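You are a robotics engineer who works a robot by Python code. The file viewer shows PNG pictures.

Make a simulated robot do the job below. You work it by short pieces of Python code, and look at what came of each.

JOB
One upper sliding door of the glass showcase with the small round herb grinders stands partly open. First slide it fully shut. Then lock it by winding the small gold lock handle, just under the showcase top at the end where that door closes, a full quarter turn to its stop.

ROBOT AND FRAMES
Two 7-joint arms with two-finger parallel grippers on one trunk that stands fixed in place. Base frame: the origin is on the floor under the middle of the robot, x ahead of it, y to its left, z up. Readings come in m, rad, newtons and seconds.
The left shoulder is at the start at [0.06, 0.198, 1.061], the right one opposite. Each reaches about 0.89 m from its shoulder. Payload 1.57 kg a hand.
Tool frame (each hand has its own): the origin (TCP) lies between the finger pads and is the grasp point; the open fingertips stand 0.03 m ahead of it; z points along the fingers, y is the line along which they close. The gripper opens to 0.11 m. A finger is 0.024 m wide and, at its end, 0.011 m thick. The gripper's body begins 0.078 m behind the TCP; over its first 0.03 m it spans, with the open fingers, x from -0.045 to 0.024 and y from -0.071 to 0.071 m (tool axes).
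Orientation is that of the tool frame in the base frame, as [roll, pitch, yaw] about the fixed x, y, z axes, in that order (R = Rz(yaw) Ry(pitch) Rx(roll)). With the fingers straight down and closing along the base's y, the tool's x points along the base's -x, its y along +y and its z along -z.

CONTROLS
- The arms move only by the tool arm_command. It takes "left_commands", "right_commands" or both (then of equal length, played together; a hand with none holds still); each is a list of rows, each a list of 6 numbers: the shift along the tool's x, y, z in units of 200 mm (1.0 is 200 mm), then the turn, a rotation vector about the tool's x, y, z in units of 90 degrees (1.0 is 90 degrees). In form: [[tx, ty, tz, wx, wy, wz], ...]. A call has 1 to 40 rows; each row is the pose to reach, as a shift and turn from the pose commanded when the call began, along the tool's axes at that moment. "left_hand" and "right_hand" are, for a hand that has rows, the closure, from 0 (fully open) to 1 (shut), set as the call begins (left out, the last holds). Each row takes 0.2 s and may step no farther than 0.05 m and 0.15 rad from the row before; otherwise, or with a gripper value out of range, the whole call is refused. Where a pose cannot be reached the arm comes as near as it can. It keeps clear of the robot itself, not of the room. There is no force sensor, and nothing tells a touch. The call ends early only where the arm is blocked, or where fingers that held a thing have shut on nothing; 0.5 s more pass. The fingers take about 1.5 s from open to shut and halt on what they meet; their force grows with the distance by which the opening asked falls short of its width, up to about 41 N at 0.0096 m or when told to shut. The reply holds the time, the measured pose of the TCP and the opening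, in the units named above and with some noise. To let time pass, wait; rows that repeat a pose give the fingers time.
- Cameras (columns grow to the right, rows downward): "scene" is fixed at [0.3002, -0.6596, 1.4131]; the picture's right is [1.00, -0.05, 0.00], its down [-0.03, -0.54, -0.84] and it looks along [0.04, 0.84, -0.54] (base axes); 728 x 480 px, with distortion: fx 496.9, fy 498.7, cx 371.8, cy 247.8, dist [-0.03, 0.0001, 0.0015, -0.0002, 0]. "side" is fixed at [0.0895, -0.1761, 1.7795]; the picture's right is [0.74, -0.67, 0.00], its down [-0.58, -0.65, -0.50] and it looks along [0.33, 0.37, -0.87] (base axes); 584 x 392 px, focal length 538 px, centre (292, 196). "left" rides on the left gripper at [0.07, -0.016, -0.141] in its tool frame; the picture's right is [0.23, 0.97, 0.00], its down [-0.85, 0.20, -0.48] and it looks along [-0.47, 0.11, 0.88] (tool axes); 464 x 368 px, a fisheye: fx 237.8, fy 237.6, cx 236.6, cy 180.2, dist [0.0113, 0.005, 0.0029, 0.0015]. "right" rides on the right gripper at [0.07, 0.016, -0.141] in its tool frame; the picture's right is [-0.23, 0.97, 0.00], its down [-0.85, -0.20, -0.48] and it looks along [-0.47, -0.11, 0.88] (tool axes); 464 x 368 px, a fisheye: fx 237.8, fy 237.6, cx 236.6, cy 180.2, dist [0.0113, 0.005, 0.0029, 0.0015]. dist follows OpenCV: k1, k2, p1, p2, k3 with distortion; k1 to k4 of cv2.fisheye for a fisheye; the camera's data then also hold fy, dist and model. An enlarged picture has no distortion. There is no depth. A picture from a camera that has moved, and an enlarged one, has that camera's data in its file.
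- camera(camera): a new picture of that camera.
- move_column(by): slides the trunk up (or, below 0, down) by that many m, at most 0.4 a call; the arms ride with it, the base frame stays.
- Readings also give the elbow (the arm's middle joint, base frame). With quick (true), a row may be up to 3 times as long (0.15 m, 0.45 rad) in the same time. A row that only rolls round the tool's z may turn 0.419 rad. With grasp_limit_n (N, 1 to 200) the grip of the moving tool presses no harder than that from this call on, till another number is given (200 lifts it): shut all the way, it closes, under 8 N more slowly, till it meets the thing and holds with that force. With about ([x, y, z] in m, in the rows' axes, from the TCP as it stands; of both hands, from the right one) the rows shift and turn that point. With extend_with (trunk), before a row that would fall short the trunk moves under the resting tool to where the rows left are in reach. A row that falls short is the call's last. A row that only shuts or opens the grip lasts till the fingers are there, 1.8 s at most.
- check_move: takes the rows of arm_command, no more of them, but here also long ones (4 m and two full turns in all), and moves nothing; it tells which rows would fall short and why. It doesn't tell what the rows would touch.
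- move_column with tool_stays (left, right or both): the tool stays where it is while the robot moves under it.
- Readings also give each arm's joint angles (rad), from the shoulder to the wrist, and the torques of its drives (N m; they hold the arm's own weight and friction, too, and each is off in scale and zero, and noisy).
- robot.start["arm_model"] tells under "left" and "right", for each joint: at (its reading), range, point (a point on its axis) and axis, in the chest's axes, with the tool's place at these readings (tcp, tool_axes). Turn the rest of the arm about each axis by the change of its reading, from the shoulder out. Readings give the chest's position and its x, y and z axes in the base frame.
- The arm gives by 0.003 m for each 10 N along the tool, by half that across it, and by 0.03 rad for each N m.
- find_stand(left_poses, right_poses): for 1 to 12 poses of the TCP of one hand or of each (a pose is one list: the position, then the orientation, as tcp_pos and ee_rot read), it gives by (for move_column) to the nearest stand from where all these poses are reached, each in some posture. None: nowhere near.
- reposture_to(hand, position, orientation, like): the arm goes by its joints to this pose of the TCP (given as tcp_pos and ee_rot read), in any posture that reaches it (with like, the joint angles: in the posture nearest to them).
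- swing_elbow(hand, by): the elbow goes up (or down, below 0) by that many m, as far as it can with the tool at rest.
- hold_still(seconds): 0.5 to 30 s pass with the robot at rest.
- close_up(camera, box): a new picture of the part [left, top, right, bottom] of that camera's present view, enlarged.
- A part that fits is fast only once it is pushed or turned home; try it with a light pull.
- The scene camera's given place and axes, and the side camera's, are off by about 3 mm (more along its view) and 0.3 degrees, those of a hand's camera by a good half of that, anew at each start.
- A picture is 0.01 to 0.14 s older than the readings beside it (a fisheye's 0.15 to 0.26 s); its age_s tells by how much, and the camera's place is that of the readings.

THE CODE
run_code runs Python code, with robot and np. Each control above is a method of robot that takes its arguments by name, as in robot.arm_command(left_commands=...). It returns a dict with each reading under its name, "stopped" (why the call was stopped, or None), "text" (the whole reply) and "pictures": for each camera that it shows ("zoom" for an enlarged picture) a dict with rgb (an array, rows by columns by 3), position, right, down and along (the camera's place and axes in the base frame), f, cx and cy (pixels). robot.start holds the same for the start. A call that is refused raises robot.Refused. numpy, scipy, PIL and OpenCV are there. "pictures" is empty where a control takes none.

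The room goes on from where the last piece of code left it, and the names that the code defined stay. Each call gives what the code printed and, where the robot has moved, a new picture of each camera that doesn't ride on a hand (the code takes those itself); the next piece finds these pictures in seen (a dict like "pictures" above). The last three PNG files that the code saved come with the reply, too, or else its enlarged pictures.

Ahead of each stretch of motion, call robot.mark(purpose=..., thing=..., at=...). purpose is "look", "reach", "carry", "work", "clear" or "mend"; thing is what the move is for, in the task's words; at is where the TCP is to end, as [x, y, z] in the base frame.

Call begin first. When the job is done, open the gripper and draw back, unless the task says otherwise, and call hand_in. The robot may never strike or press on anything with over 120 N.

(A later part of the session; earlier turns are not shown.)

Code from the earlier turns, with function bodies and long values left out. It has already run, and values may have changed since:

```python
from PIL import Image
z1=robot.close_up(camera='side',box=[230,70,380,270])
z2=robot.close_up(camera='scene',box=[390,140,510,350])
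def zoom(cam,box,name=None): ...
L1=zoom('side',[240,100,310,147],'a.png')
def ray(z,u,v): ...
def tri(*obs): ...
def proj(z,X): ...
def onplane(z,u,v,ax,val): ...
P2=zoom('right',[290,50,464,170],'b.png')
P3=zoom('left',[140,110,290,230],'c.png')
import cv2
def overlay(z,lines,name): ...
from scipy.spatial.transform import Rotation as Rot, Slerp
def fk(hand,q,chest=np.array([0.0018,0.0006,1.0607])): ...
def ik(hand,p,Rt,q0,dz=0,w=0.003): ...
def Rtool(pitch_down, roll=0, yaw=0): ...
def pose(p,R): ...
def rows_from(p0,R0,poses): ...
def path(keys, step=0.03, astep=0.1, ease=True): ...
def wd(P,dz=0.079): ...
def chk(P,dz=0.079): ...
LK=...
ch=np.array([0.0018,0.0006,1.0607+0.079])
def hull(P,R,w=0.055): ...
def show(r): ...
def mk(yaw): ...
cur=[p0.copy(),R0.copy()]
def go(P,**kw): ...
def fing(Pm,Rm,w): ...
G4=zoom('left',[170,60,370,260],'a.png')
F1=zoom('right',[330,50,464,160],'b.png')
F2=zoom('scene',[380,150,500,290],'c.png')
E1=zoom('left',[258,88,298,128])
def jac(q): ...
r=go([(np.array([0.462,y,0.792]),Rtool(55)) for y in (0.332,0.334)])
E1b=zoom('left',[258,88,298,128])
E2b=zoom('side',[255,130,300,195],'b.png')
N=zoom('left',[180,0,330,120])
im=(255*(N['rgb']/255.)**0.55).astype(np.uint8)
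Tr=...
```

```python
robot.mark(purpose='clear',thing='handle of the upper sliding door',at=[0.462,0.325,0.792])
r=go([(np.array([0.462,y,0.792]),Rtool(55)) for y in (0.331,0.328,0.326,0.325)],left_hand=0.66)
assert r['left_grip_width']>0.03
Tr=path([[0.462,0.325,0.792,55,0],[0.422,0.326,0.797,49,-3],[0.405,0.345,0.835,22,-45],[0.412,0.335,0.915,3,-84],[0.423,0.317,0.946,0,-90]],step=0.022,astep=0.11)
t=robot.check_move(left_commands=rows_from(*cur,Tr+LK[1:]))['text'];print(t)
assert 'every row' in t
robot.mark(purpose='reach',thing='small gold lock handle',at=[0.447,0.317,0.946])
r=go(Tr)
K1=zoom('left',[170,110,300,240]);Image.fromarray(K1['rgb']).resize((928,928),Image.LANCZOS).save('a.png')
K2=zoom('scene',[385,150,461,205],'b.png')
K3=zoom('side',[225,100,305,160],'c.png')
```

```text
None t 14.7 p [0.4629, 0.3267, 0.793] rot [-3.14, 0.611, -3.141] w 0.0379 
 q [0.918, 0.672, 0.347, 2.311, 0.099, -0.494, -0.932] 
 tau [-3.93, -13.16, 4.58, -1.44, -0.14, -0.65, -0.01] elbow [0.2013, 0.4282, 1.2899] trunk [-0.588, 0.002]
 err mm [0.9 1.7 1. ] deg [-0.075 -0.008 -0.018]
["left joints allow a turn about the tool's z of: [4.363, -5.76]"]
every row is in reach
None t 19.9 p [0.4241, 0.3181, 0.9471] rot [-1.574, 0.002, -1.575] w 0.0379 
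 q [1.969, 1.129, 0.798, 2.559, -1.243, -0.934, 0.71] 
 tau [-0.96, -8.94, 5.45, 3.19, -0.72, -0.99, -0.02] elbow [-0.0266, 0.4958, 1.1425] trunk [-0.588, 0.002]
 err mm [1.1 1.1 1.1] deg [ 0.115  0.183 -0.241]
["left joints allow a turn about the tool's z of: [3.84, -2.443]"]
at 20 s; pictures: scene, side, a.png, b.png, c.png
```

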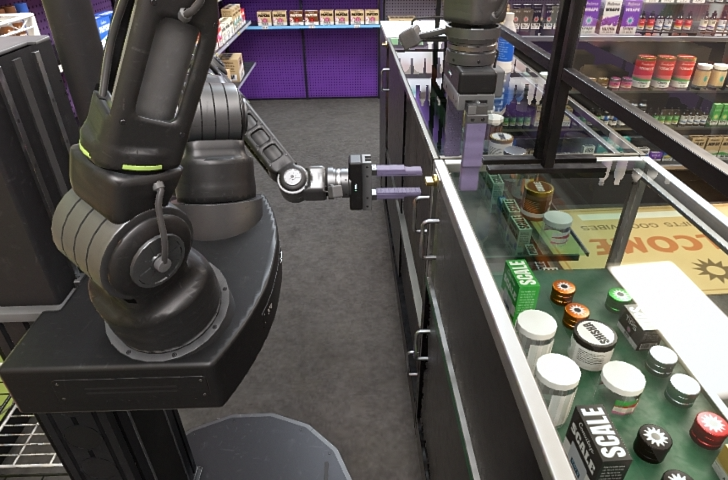

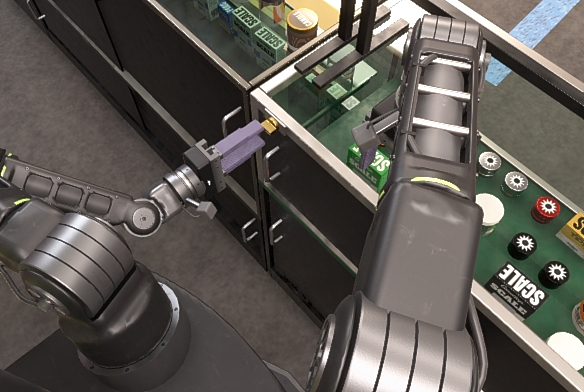

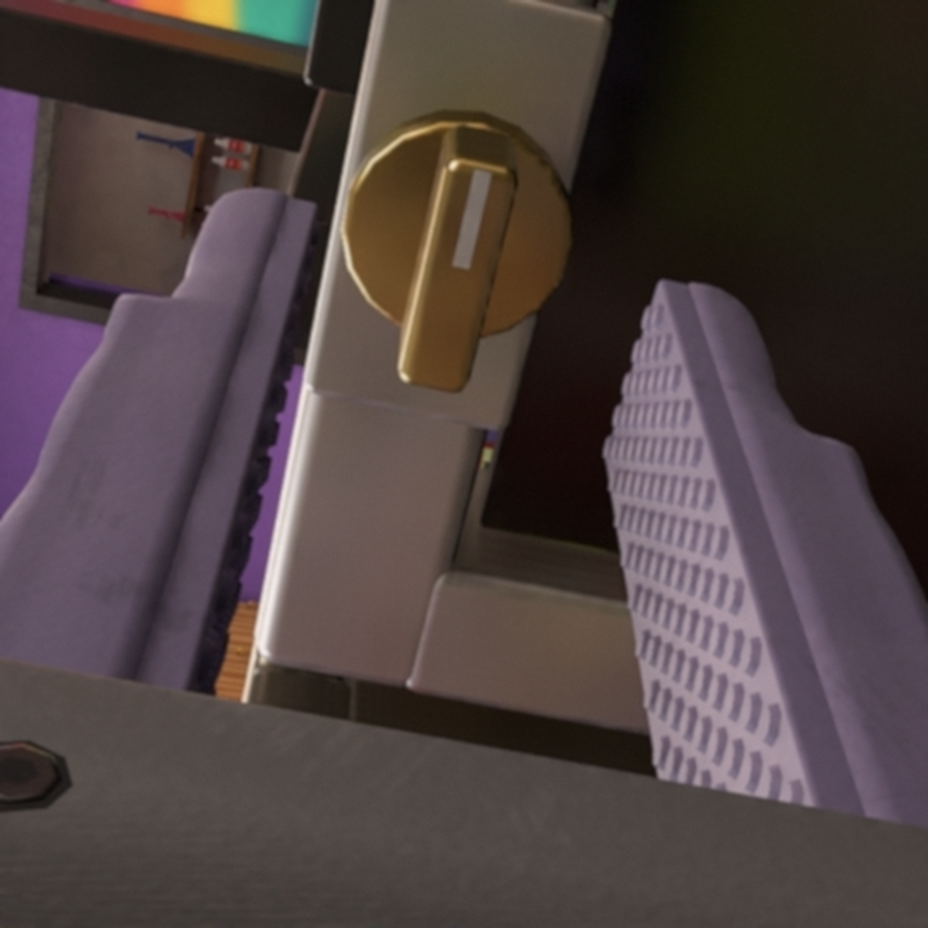

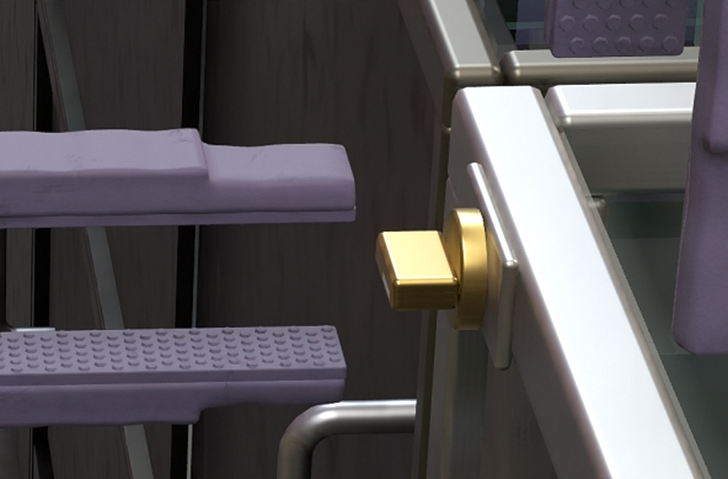

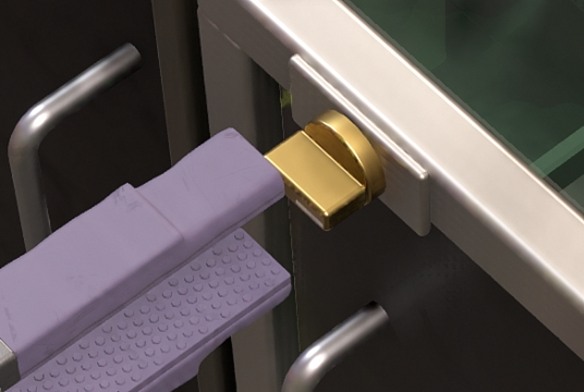

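```python
np.set_printoptions(precision=4)
Pm=np.array(r['left_tcp_pos']);Rm=Rot.from_euler('xyz',r['left_ee_rot']).as_matrix();w=r['left_grip_width']/2
a=tri((K1,331,140.5),(K2,345,369),(K3,290,275));print(a,Pm+Rm@[0.012,w,0.03])
b=tri((K1,303,223.5),(K2,334,326),(K3,242,229));print(b,Pm+Rm@[-0.012,w,0.03])
c=tri((K1,158,101.5),(K2,355,220),(K3,284,196));print(c,Pm+Rm@[0.012,-w,0.03])
d=tri((K1,224.5,79),(K2,392,280),(K3,326,217));print(d)
e=tri((K1,259,83.5),(K2,390,310),(K3,326,231));print(e)
f=tri((K1,198.5,191.5),(K2,378,233),(L1,171,202));print(f)
print('finger mid',(b[0]+c[0])/2,Pm+Rm@[0,0,0.03],'wing mid',(e[0]+f[0])/2)
for uv in [(224.5,79),(259,83.5),(198.5,191.5),(232.5,196)]: print(onplane(K1,*uv,0,0.4635))
print('disc',[onplane(K1,*uv,0,0.480) for uv in [(172,110),(285,120),(235,61)]])
```

```text
(array([0.4542, 0.3088, 0.9277]), [0.0011, 0.0021, 0.0018]) [0.454 0.306 0.928]
(array([0.4542, 0.3307, 0.9286]), [0.001, 0.0018, 0.0016]) [0.4541 0.33   0.9281]
(array([0.4539, 0.3084, 0.968 ]), [0.0009, 0.0015, 0.0013]) [0.4541 0.3059 0.9659]
(array([0.4636, 0.3028, 0.9543]), [0.0007, 0.0017, 0.0014])
(array([0.4638, 0.3027, 0.9464]), [0.0012, 0.0019, 0.0021])
(array([0.464 , 0.3318, 0.9539]), [0.001, 0.0019, 0.0012])
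finger mid [0.4541 0.3196 0.9483] [0.4541 0.318  0.947 ] wing mid [0.4639 0.3173 0.9502]
[0.4635 0.3022 0.9548]
[0.4635 0.3015 0.9468]
[0.4635 0.3314 0.9549]
[0.4635 0.3307 0.9464]
disc [array([0.48  , 0.3179, 0.9653]), array([0.48  , 0.314 , 0.9364]), array([0.48  , 0.3019, 0.9524])]
at 20 s; pictures: none, as the robot has not moved
```

```python
robot.mark(purpose='reach',thing='small gold lock handle',at=[0.4465,0.3152,0.9482])
r=go(path([[0.423,0.317,0.946,0,-90],[0.4465,0.3152,0.9482,0,-90]],step=0.009))
assert abs(r['left_tcp_pos'][1]-0.3157)<0.002 and abs(r['left_tcp_pos'][2]-0.949)<0.002
r=go([(cur[0],cur[1])],left_hand=1.0)
def looks():
    global K1,K2,K3
    K1=zoom('left',[170,110,300,240]);Image.fromarray(K1['rgb']).resize((928,928),Image.LANCZOS).save('a.png')
    K2=zoom('scene',[385,150,461,205],'b.png')
    K3=zoom('side',[225,100,305,160],'c.png')
looks()
```

```text
None t 21.1 p [0.447, 0.3175, 0.9488] rot [-1.574, 0.002, -1.575] w 0.0379 
 q [1.897, 1.155, 0.836, 2.525, -1.145, -0.929, 0.665] 
 tau [-1.4, -9.39, 6.03, 3.4, -0.67, -0.93, -0.02] elbow [-0.0076, 0.5018, 1.1375] trunk [-0.588, 0.002]
 err mm [0.5 2.3 0.6] deg [ 0.115   0.1833 -0.2407]
["left joints allow a turn about the tool's z of: [3.84, -2.793]"]
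None t 22.1 p [0.4448, 0.316, 0.9483] rot [-1.573, 0.0, -1.567] w 0.0088 
 q [1.895, 1.162, 0.834, 2.532, -1.131, -0.939, 0.648] 
 tau [-1.72, -9.3, 6.9, 3.71, -1.1, -1.3, -0.04] elbow [-0.0083, 0.5024, 1.1348] trunk [-0.588, 0.002]
 err mm [-1.7  0.8  0.1] deg [-0.0002  0.1263  0.2175]
["left joints allow a turn about the tool's z of: [3.84, -2.793]"]
at 22 s; pictures: scene, side, a.png, b.png, c.png
```

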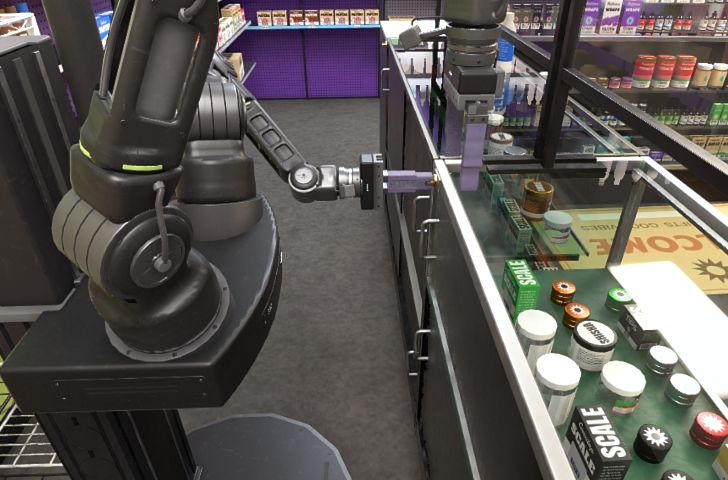

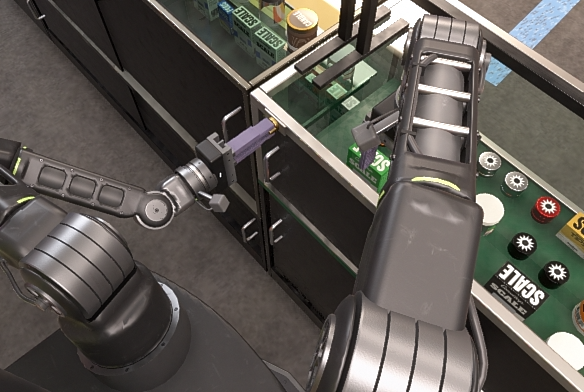

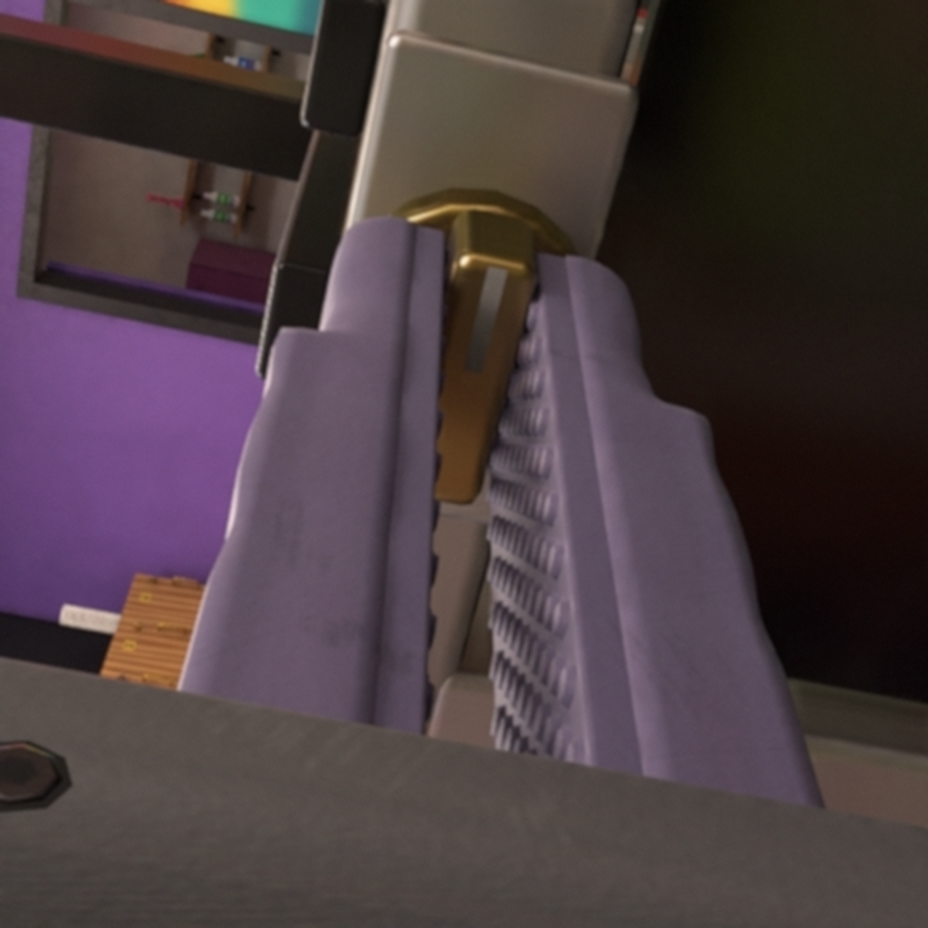

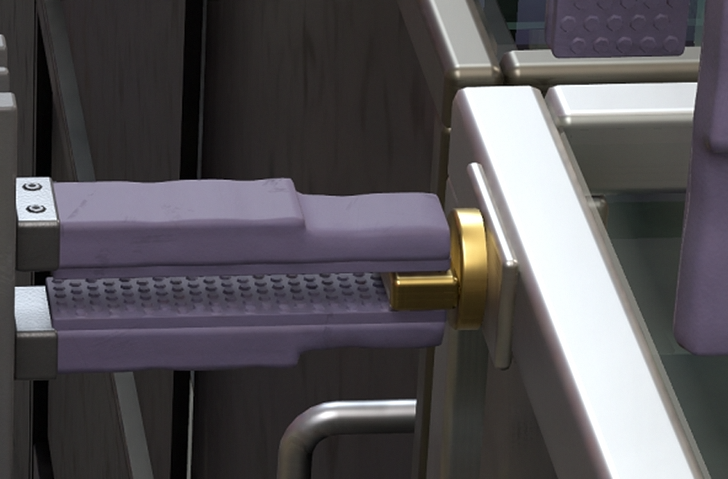

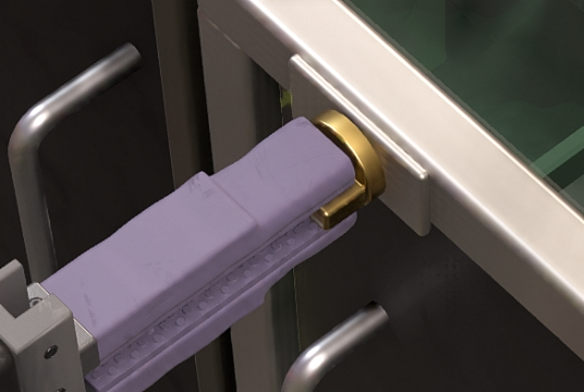

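```python
pL=np.array([0.4465,0.3155,0.9484])
robot.mark(purpose='work',thing='small gold lock handle',at=list(pL))
r=go([(pL,Rtool(0,a)) for a in (-86,-82)])
looks()
```

```text
None t 22.9 p [0.4448, 0.316, 0.9482] rot [-1.572, 0.101, -1.573] w 0.011 
 q [1.878, 1.145, 0.82, 2.529, -1.141, -0.955, 0.569] 
 tau [-1.15, -10.65, 6.39, 1.47, -1.41, -1.33, -1.24] elbow [-0.0018, 0.5037, 1.1411] trunk [-0.588, 0.002]
 err mm [-1.7  0.5 -0.2] deg [-2.213   0.0709 -0.118 ]
["left joints allow a turn about the tool's z of: [3.665, -2.793]"]
at 23 s; pictures: scene, side, a.png, b.png, c.png
```

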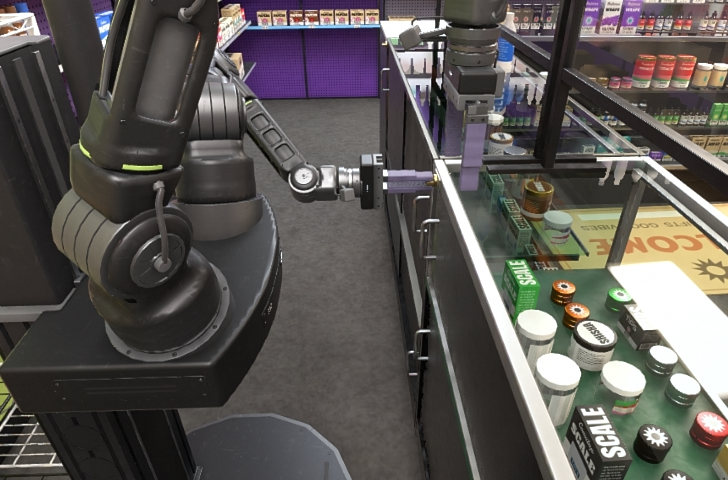

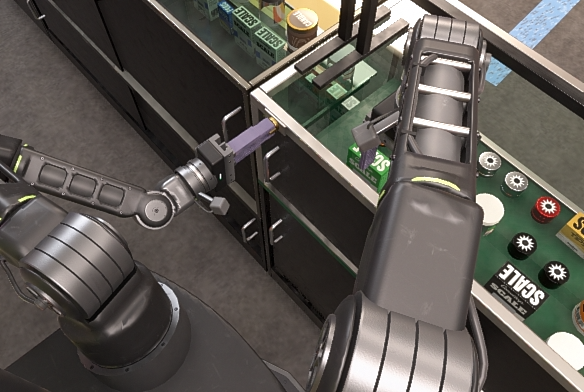

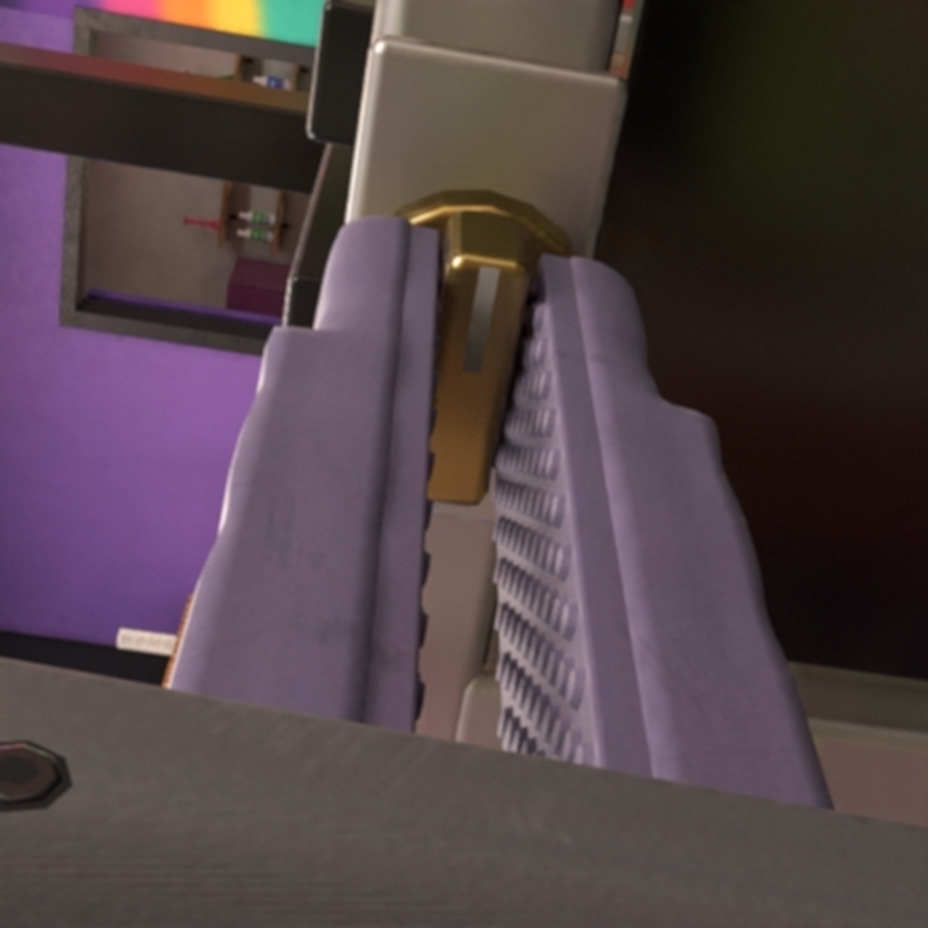

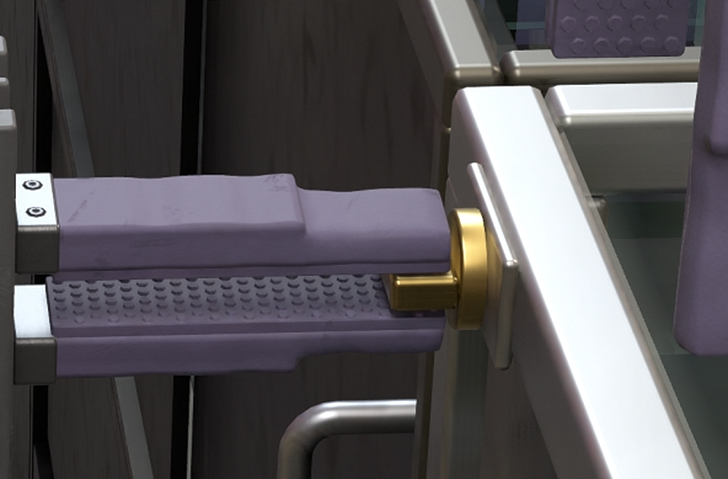

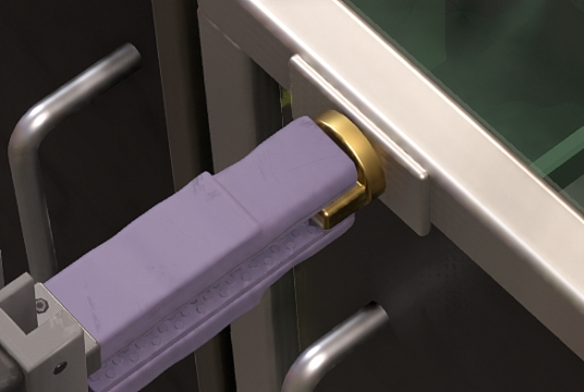

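```python
t=robot.check_move(left_commands=rows_from(*cur,[(pL,Rtool(0,a)) for a in range(-90,-186,-5)]))['text'];print(t)
robot.mark(purpose='work',thing='small gold lock handle',at=list(pL))
r=go([(pL,Rtool(0,a)) for a in (-87,-92,-96)])
if 'every row' in t and r['left_grip_width']<0.0095 and abs(r['left_joint torques'][6])<0.45:
    r=go([(pL,Rtool(0,a)) for a in (-101,-108,-116,-124,-132,-140,-148,-156,-163,-169,-174,-178,-180.5,-182.5)])
looks()
```

```text
every row is in reach
None t 23.8 p [0.4448, 0.3162, 0.9482] rot [-1.572, -0.102, -1.575] w 0.0087 
 q [1.92, 1.182, 0.848, 2.525, -1.152, -0.906, 0.75] 
 tau [-0.15, -9.03, 6.09, 1.9, -0.59, -1.96, -0.09] elbow [-0.0162, 0.5003, 1.129] trunk [-0.588, 0.002]
 err mm [-1.7  0.7 -0.2] deg [ 0.156   0.0683 -0.248 ]
["left joints allow a turn about the tool's z of: [4.014, -2.618]"]
None t 27.5 p [0.4448, 0.3162, 0.9484] rot [1.728, -1.555, 1.41] w 0.0089 
 q [2.023, 1.3, 0.915, 2.531, -1.155, -0.777, 2.152] 
 tau [-0.98, -7.27, 8.26, 6.25, -0.83, -2.37, 0.98] elbow [-0.048, 0.4875, 1.0984] trunk [-0.588, 0.002]
 err mm [-1.7  0.7  0. ] deg [ 1.6063  0.1388 -0.2089]
["left joints allow a turn about the tool's z of: [5.411, -1.047]"]
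at 28 s; pictures: scene, side, a.png, b.png, c.png
```

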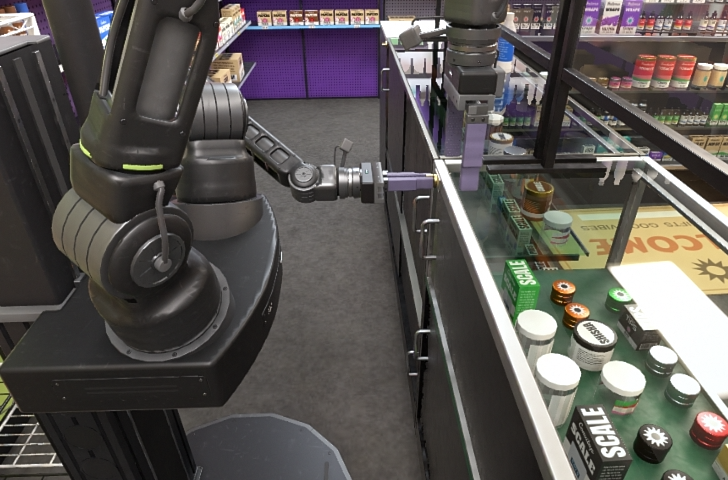

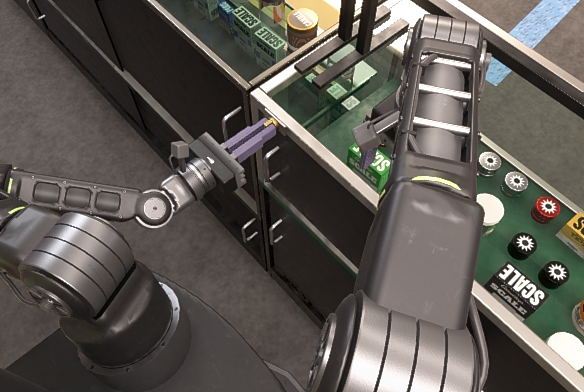

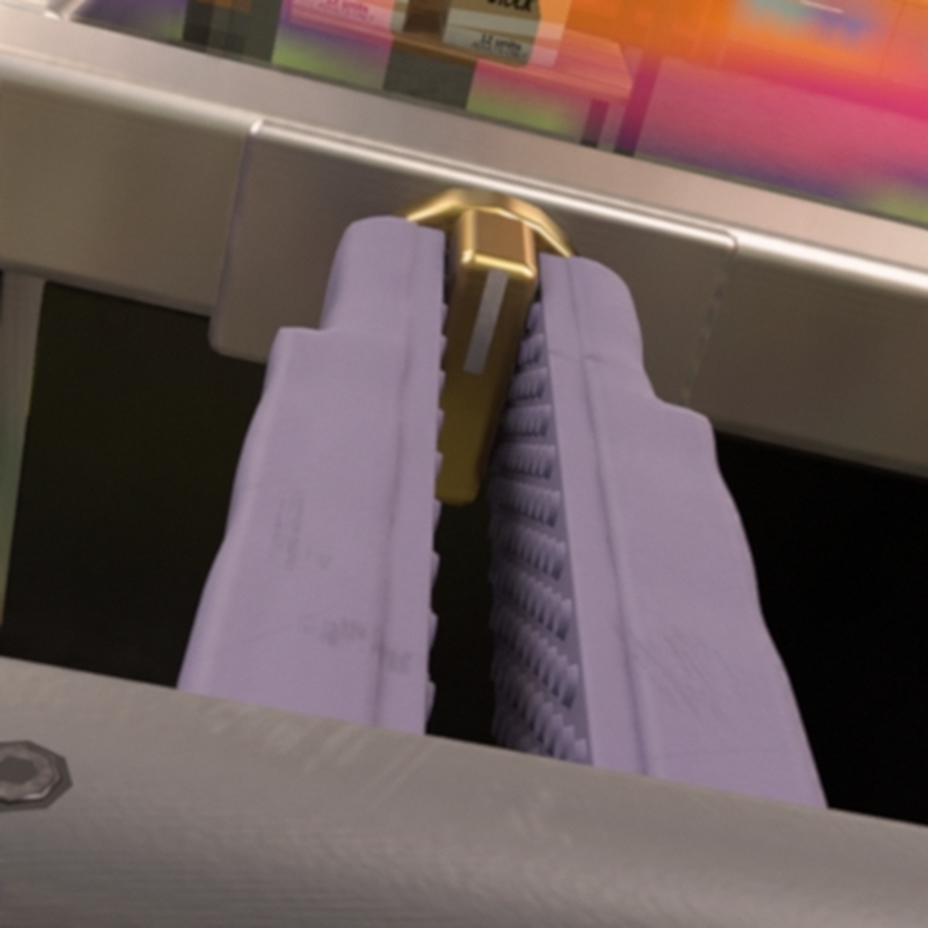

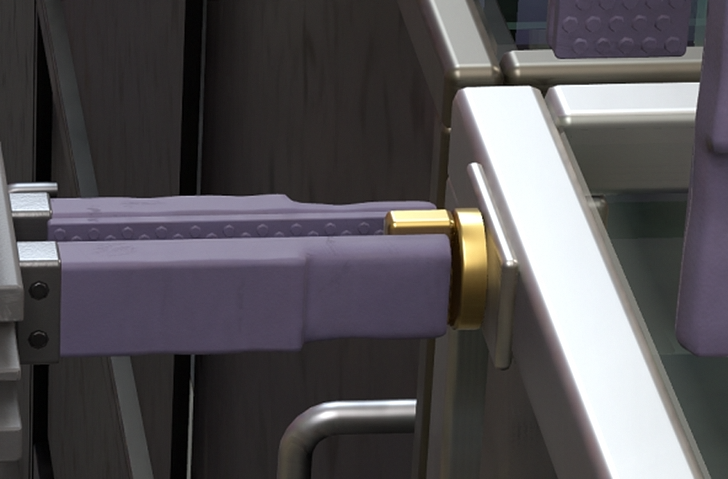

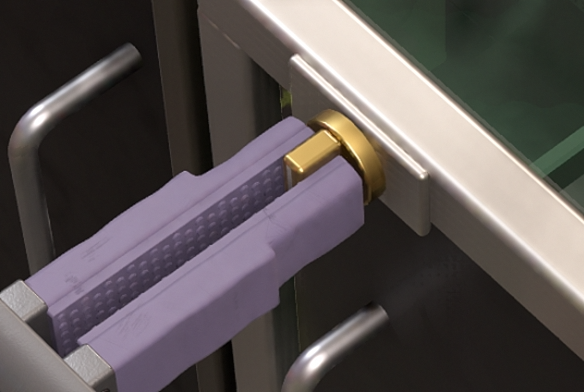

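```python
Bk=path([[0.4465,0.3155,0.9484,0,-182.5],[0.424,0.319,0.944,0,-182.5],[0.375,0.365,0.925,0,-182.5]],step=0.016)
print(wd(Bk));print(robot.check_move(left_commands=rows_from(*cur,Bk))['text'])
q=np.array(r['left_joint angles'])
for p,R in Bk:
    q,e,pts=ik('left',p,R,q,0.079);print(p,pts[3])
B=zoom('scene',[60,0,300,160],'a.png')
B2=zoom('side',[0,60,240,392],'b.png')
c=robot.camera(camera='right')['pictures']['right'];Image.fromarray(c['rgb']).resize((928,736),Image.LANCZOS).save('c.png')
sc=seen['scene'];print(onplane(sc,232,103,2,0),onplane(sc,55,470,2,0.2),onplane(sc,55,470,2,0.6))
```

```text
[0.2627 0.2598 0.2593 0.2619 0.2677 0.275  0.2813]
every row is in reach
[0.437  0.3163 0.9468] [-0.0556  0.4828  1.0998]
[0.4246 0.3188 0.9441] [-0.0671  0.4786  1.1057]
[0.4117 0.3239 0.9406] [-0.0782  0.4742  1.1136]
[0.399  0.3327 0.9364] [-0.0874  0.4702  1.1244]
[0.388  0.3441 0.932 ] [-0.0934  0.4672  1.1357]
[0.3799 0.3558 0.928 ] [-0.0962  0.4656  1.1449]
[0.375 0.365 0.925] [-0.0971  0.4649  1.1508]
[-0.8006  4.0968  0.    ] [-0.5043  0.1691  0.2   ] [-0.239  -0.1041  0.6   ]
at 28 s; pictures: scene, side, a.png, b.png, c.png
```

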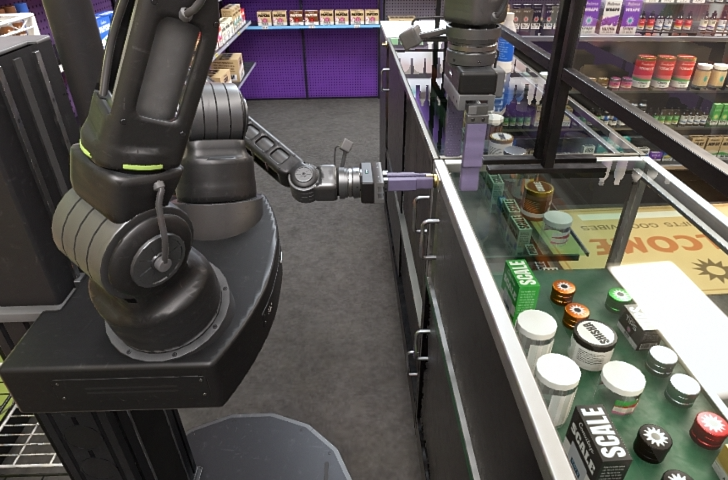

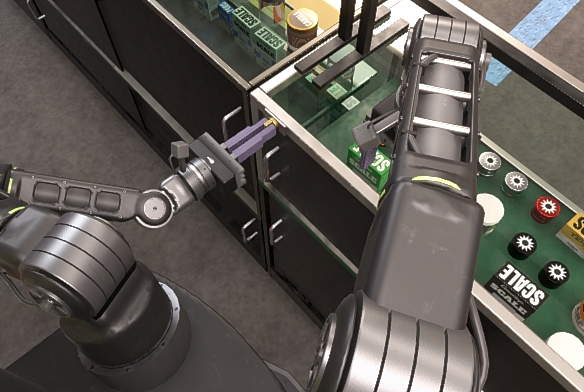

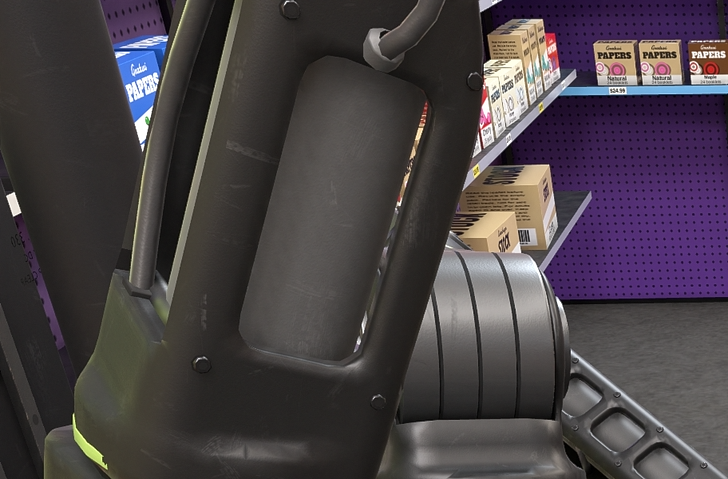

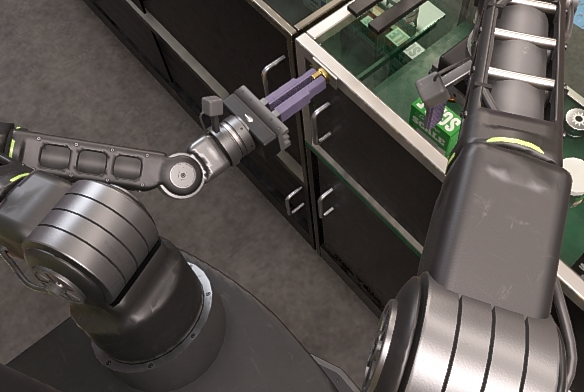

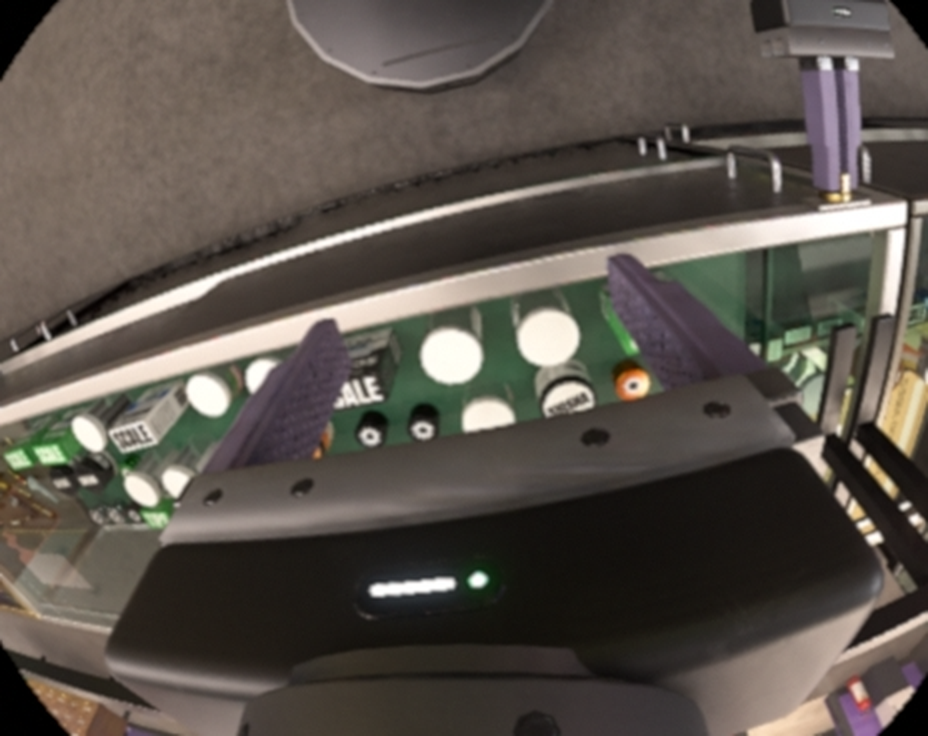

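```python
robot.mark(purpose='clear',thing='small gold lock handle',at=[0.375,0.365,0.925])
r=go([(cur[0],cur[1])],left_hand=0.7)
assert r['left_grip_width']>0.025
r=go(Bk,left_hand=0.0)
K1=zoom('left',[170,50,370,250]);Image.fromarray(K1['rgb']).resize((928,928),Image.LANCZOS).save('a.png')
K2=zoom('scene',[385,150,461,205],'b.png')
E2c=zoom('side',[255,130,300,195])
K3=zoom('side',[240,100,310,147])
Image.fromarray(np.hstack([E2c['rgb'],K3['rgb']])).save('c.png')
```

```text
None t 29.2 p [0.4446, 0.3164, 0.9488] rot [1.482, -1.525, 1.66] w 0.0333 
 q [2.026, 1.311, 0.915, 2.525, -1.164, -0.773, 2.18] 
 tau [-1.07, -8.43, 5.96, 3.95, -0.72, -0.87, -0.04] elbow [-0.046, 0.4859, 1.0942] trunk [-0.588, 0.002]
 err mm [-1.9  0.9  0.4] deg [-0.1136 -0.2326  0.0284]
["left joints allow a turn about the tool's z of: [5.411, -1.047]"]
None t 31.1 p [0.3756, 0.3642, 0.925] rot [1.634, -1.529, 1.506] w 0.1101 
 q [1.983, 0.965, 0.618, 2.477, -1.491, -1.077, 2.618] 
 tau [-0.37, -10.31, 4.44, 2.4, -0.6, -1.31, -0.03] elbow [-0.0314, 0.4903, 1.1966] trunk [-0.588, 0.002]
 err mm [ 0.6 -0.8  0. ] deg [ 0.1101  0.1511 -0.0946]
["left joints allow a turn about the tool's z of: [5.585, -0.349]"]
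at 31 s; pictures: scene, side, a.png, b.png, c.png
```

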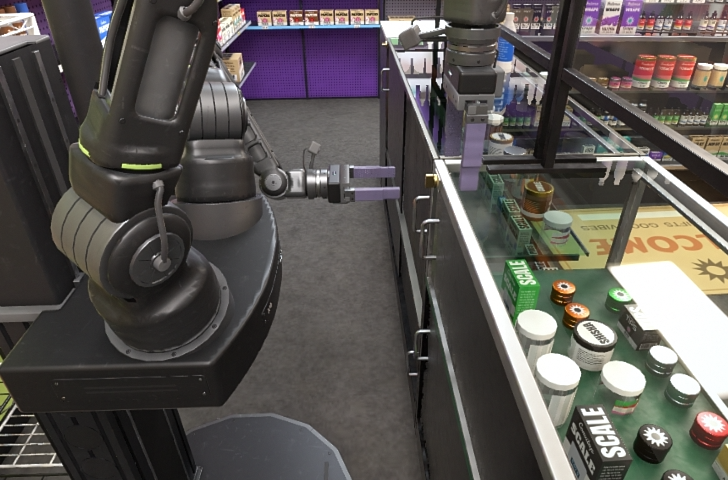

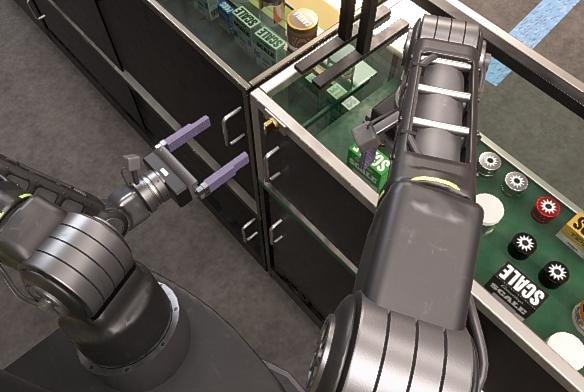

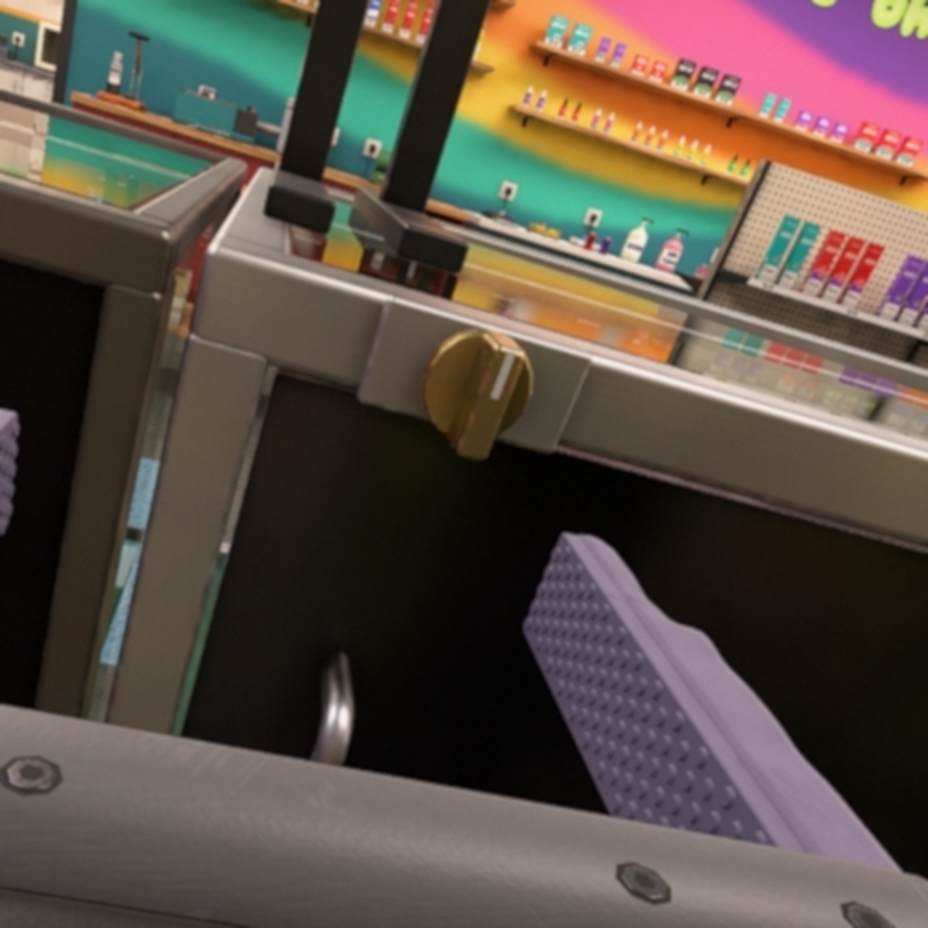

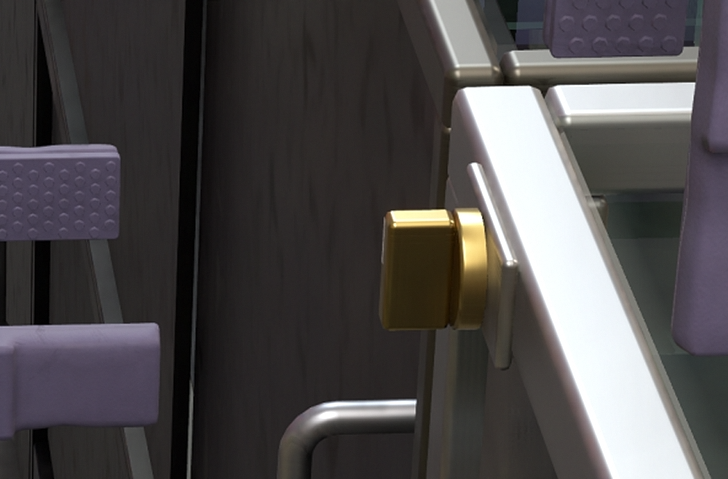

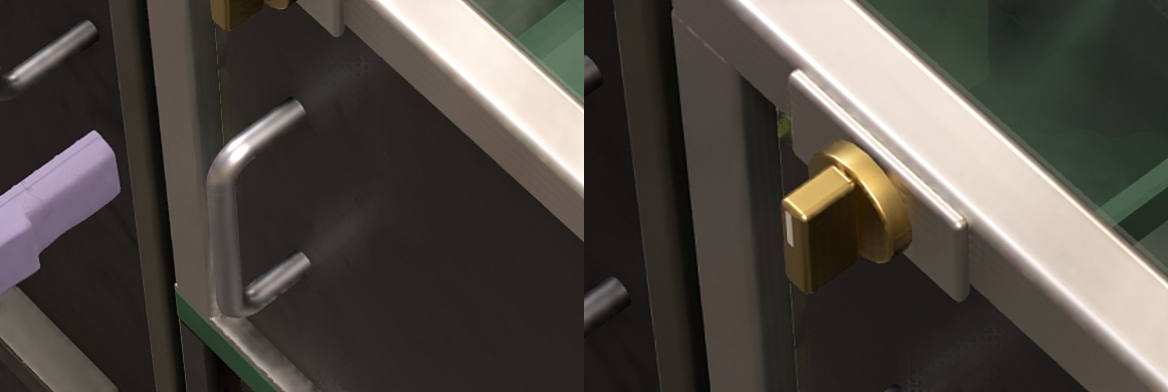

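```python
Zf=zoom('left',[252,112,296,156]);Image.fromarray(Zf['rgb']).resize((928,928),Image.LANCZOS).save('a.png')
# rectify onto the wing's front plane
ys=np.linspace(0.346,0.286,600);zs=np.linspace(0.98,0.92,600)
Y,Zz=np.meshgrid(ys,zs);X=np.stack([np.full_like(Y,0.4637),Y,Zz],-1)-Zf['position']
u=Zf['cx']+Zf['f']*(X@Zf['right'])/(X@Zf['along']);v=Zf['cy']+Zf['f']*(X@Zf['down'])/(X@Zf['along'])
im=cv2.remap(Zf['rgb'],u.astype(np.float32),v.astype(np.float32),cv2.INTER_CUBIC)
for x in (240,360): im[:,x]=[255,0,0]
Image.fromarray(im).save('b.png')
```

```text
at 31 s; pictures: a.png, b.png
```

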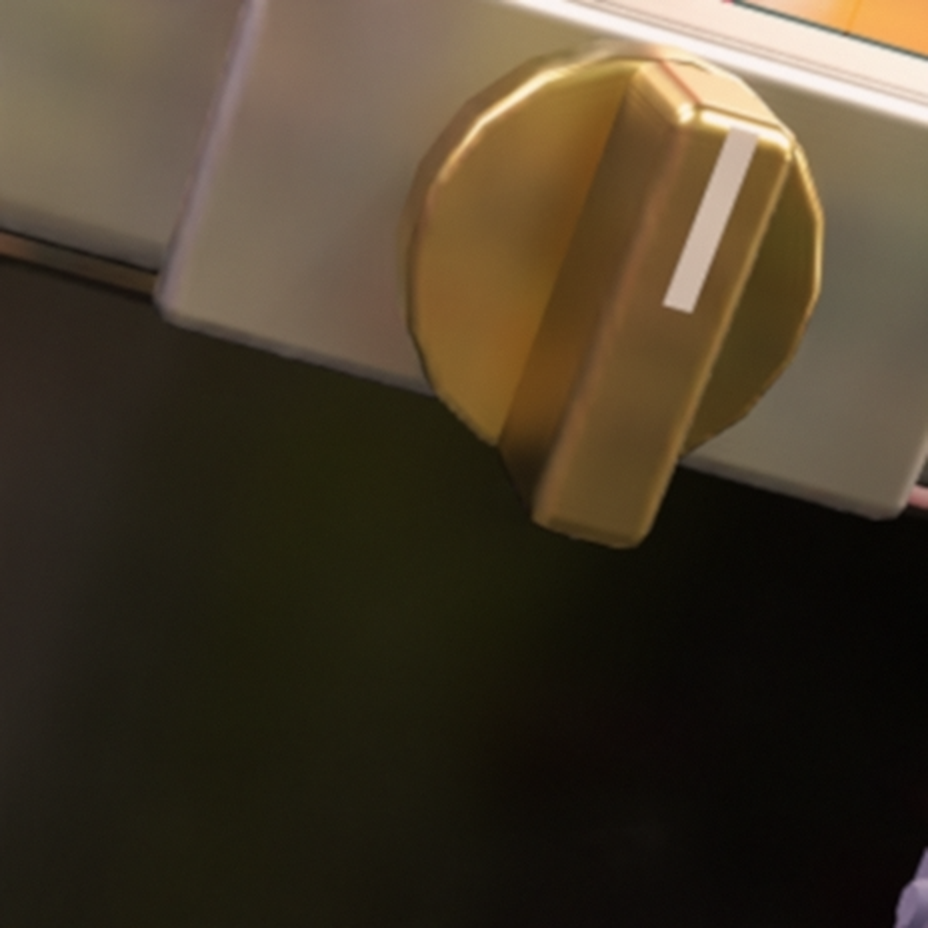

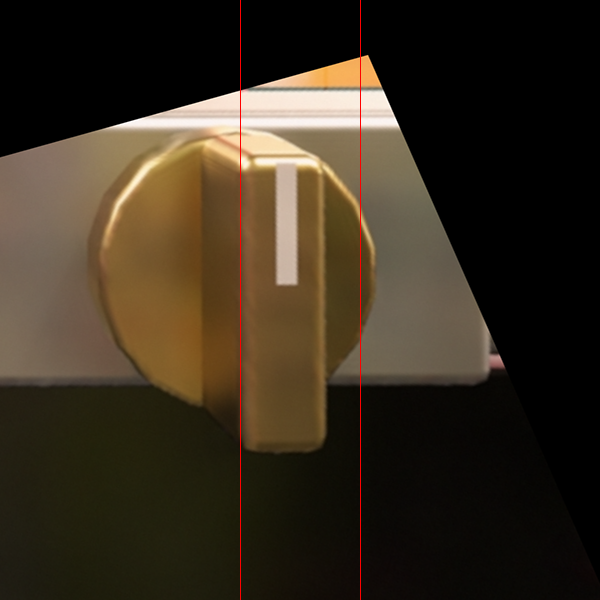

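Request:
hand_in()

```text
Handed in.
```

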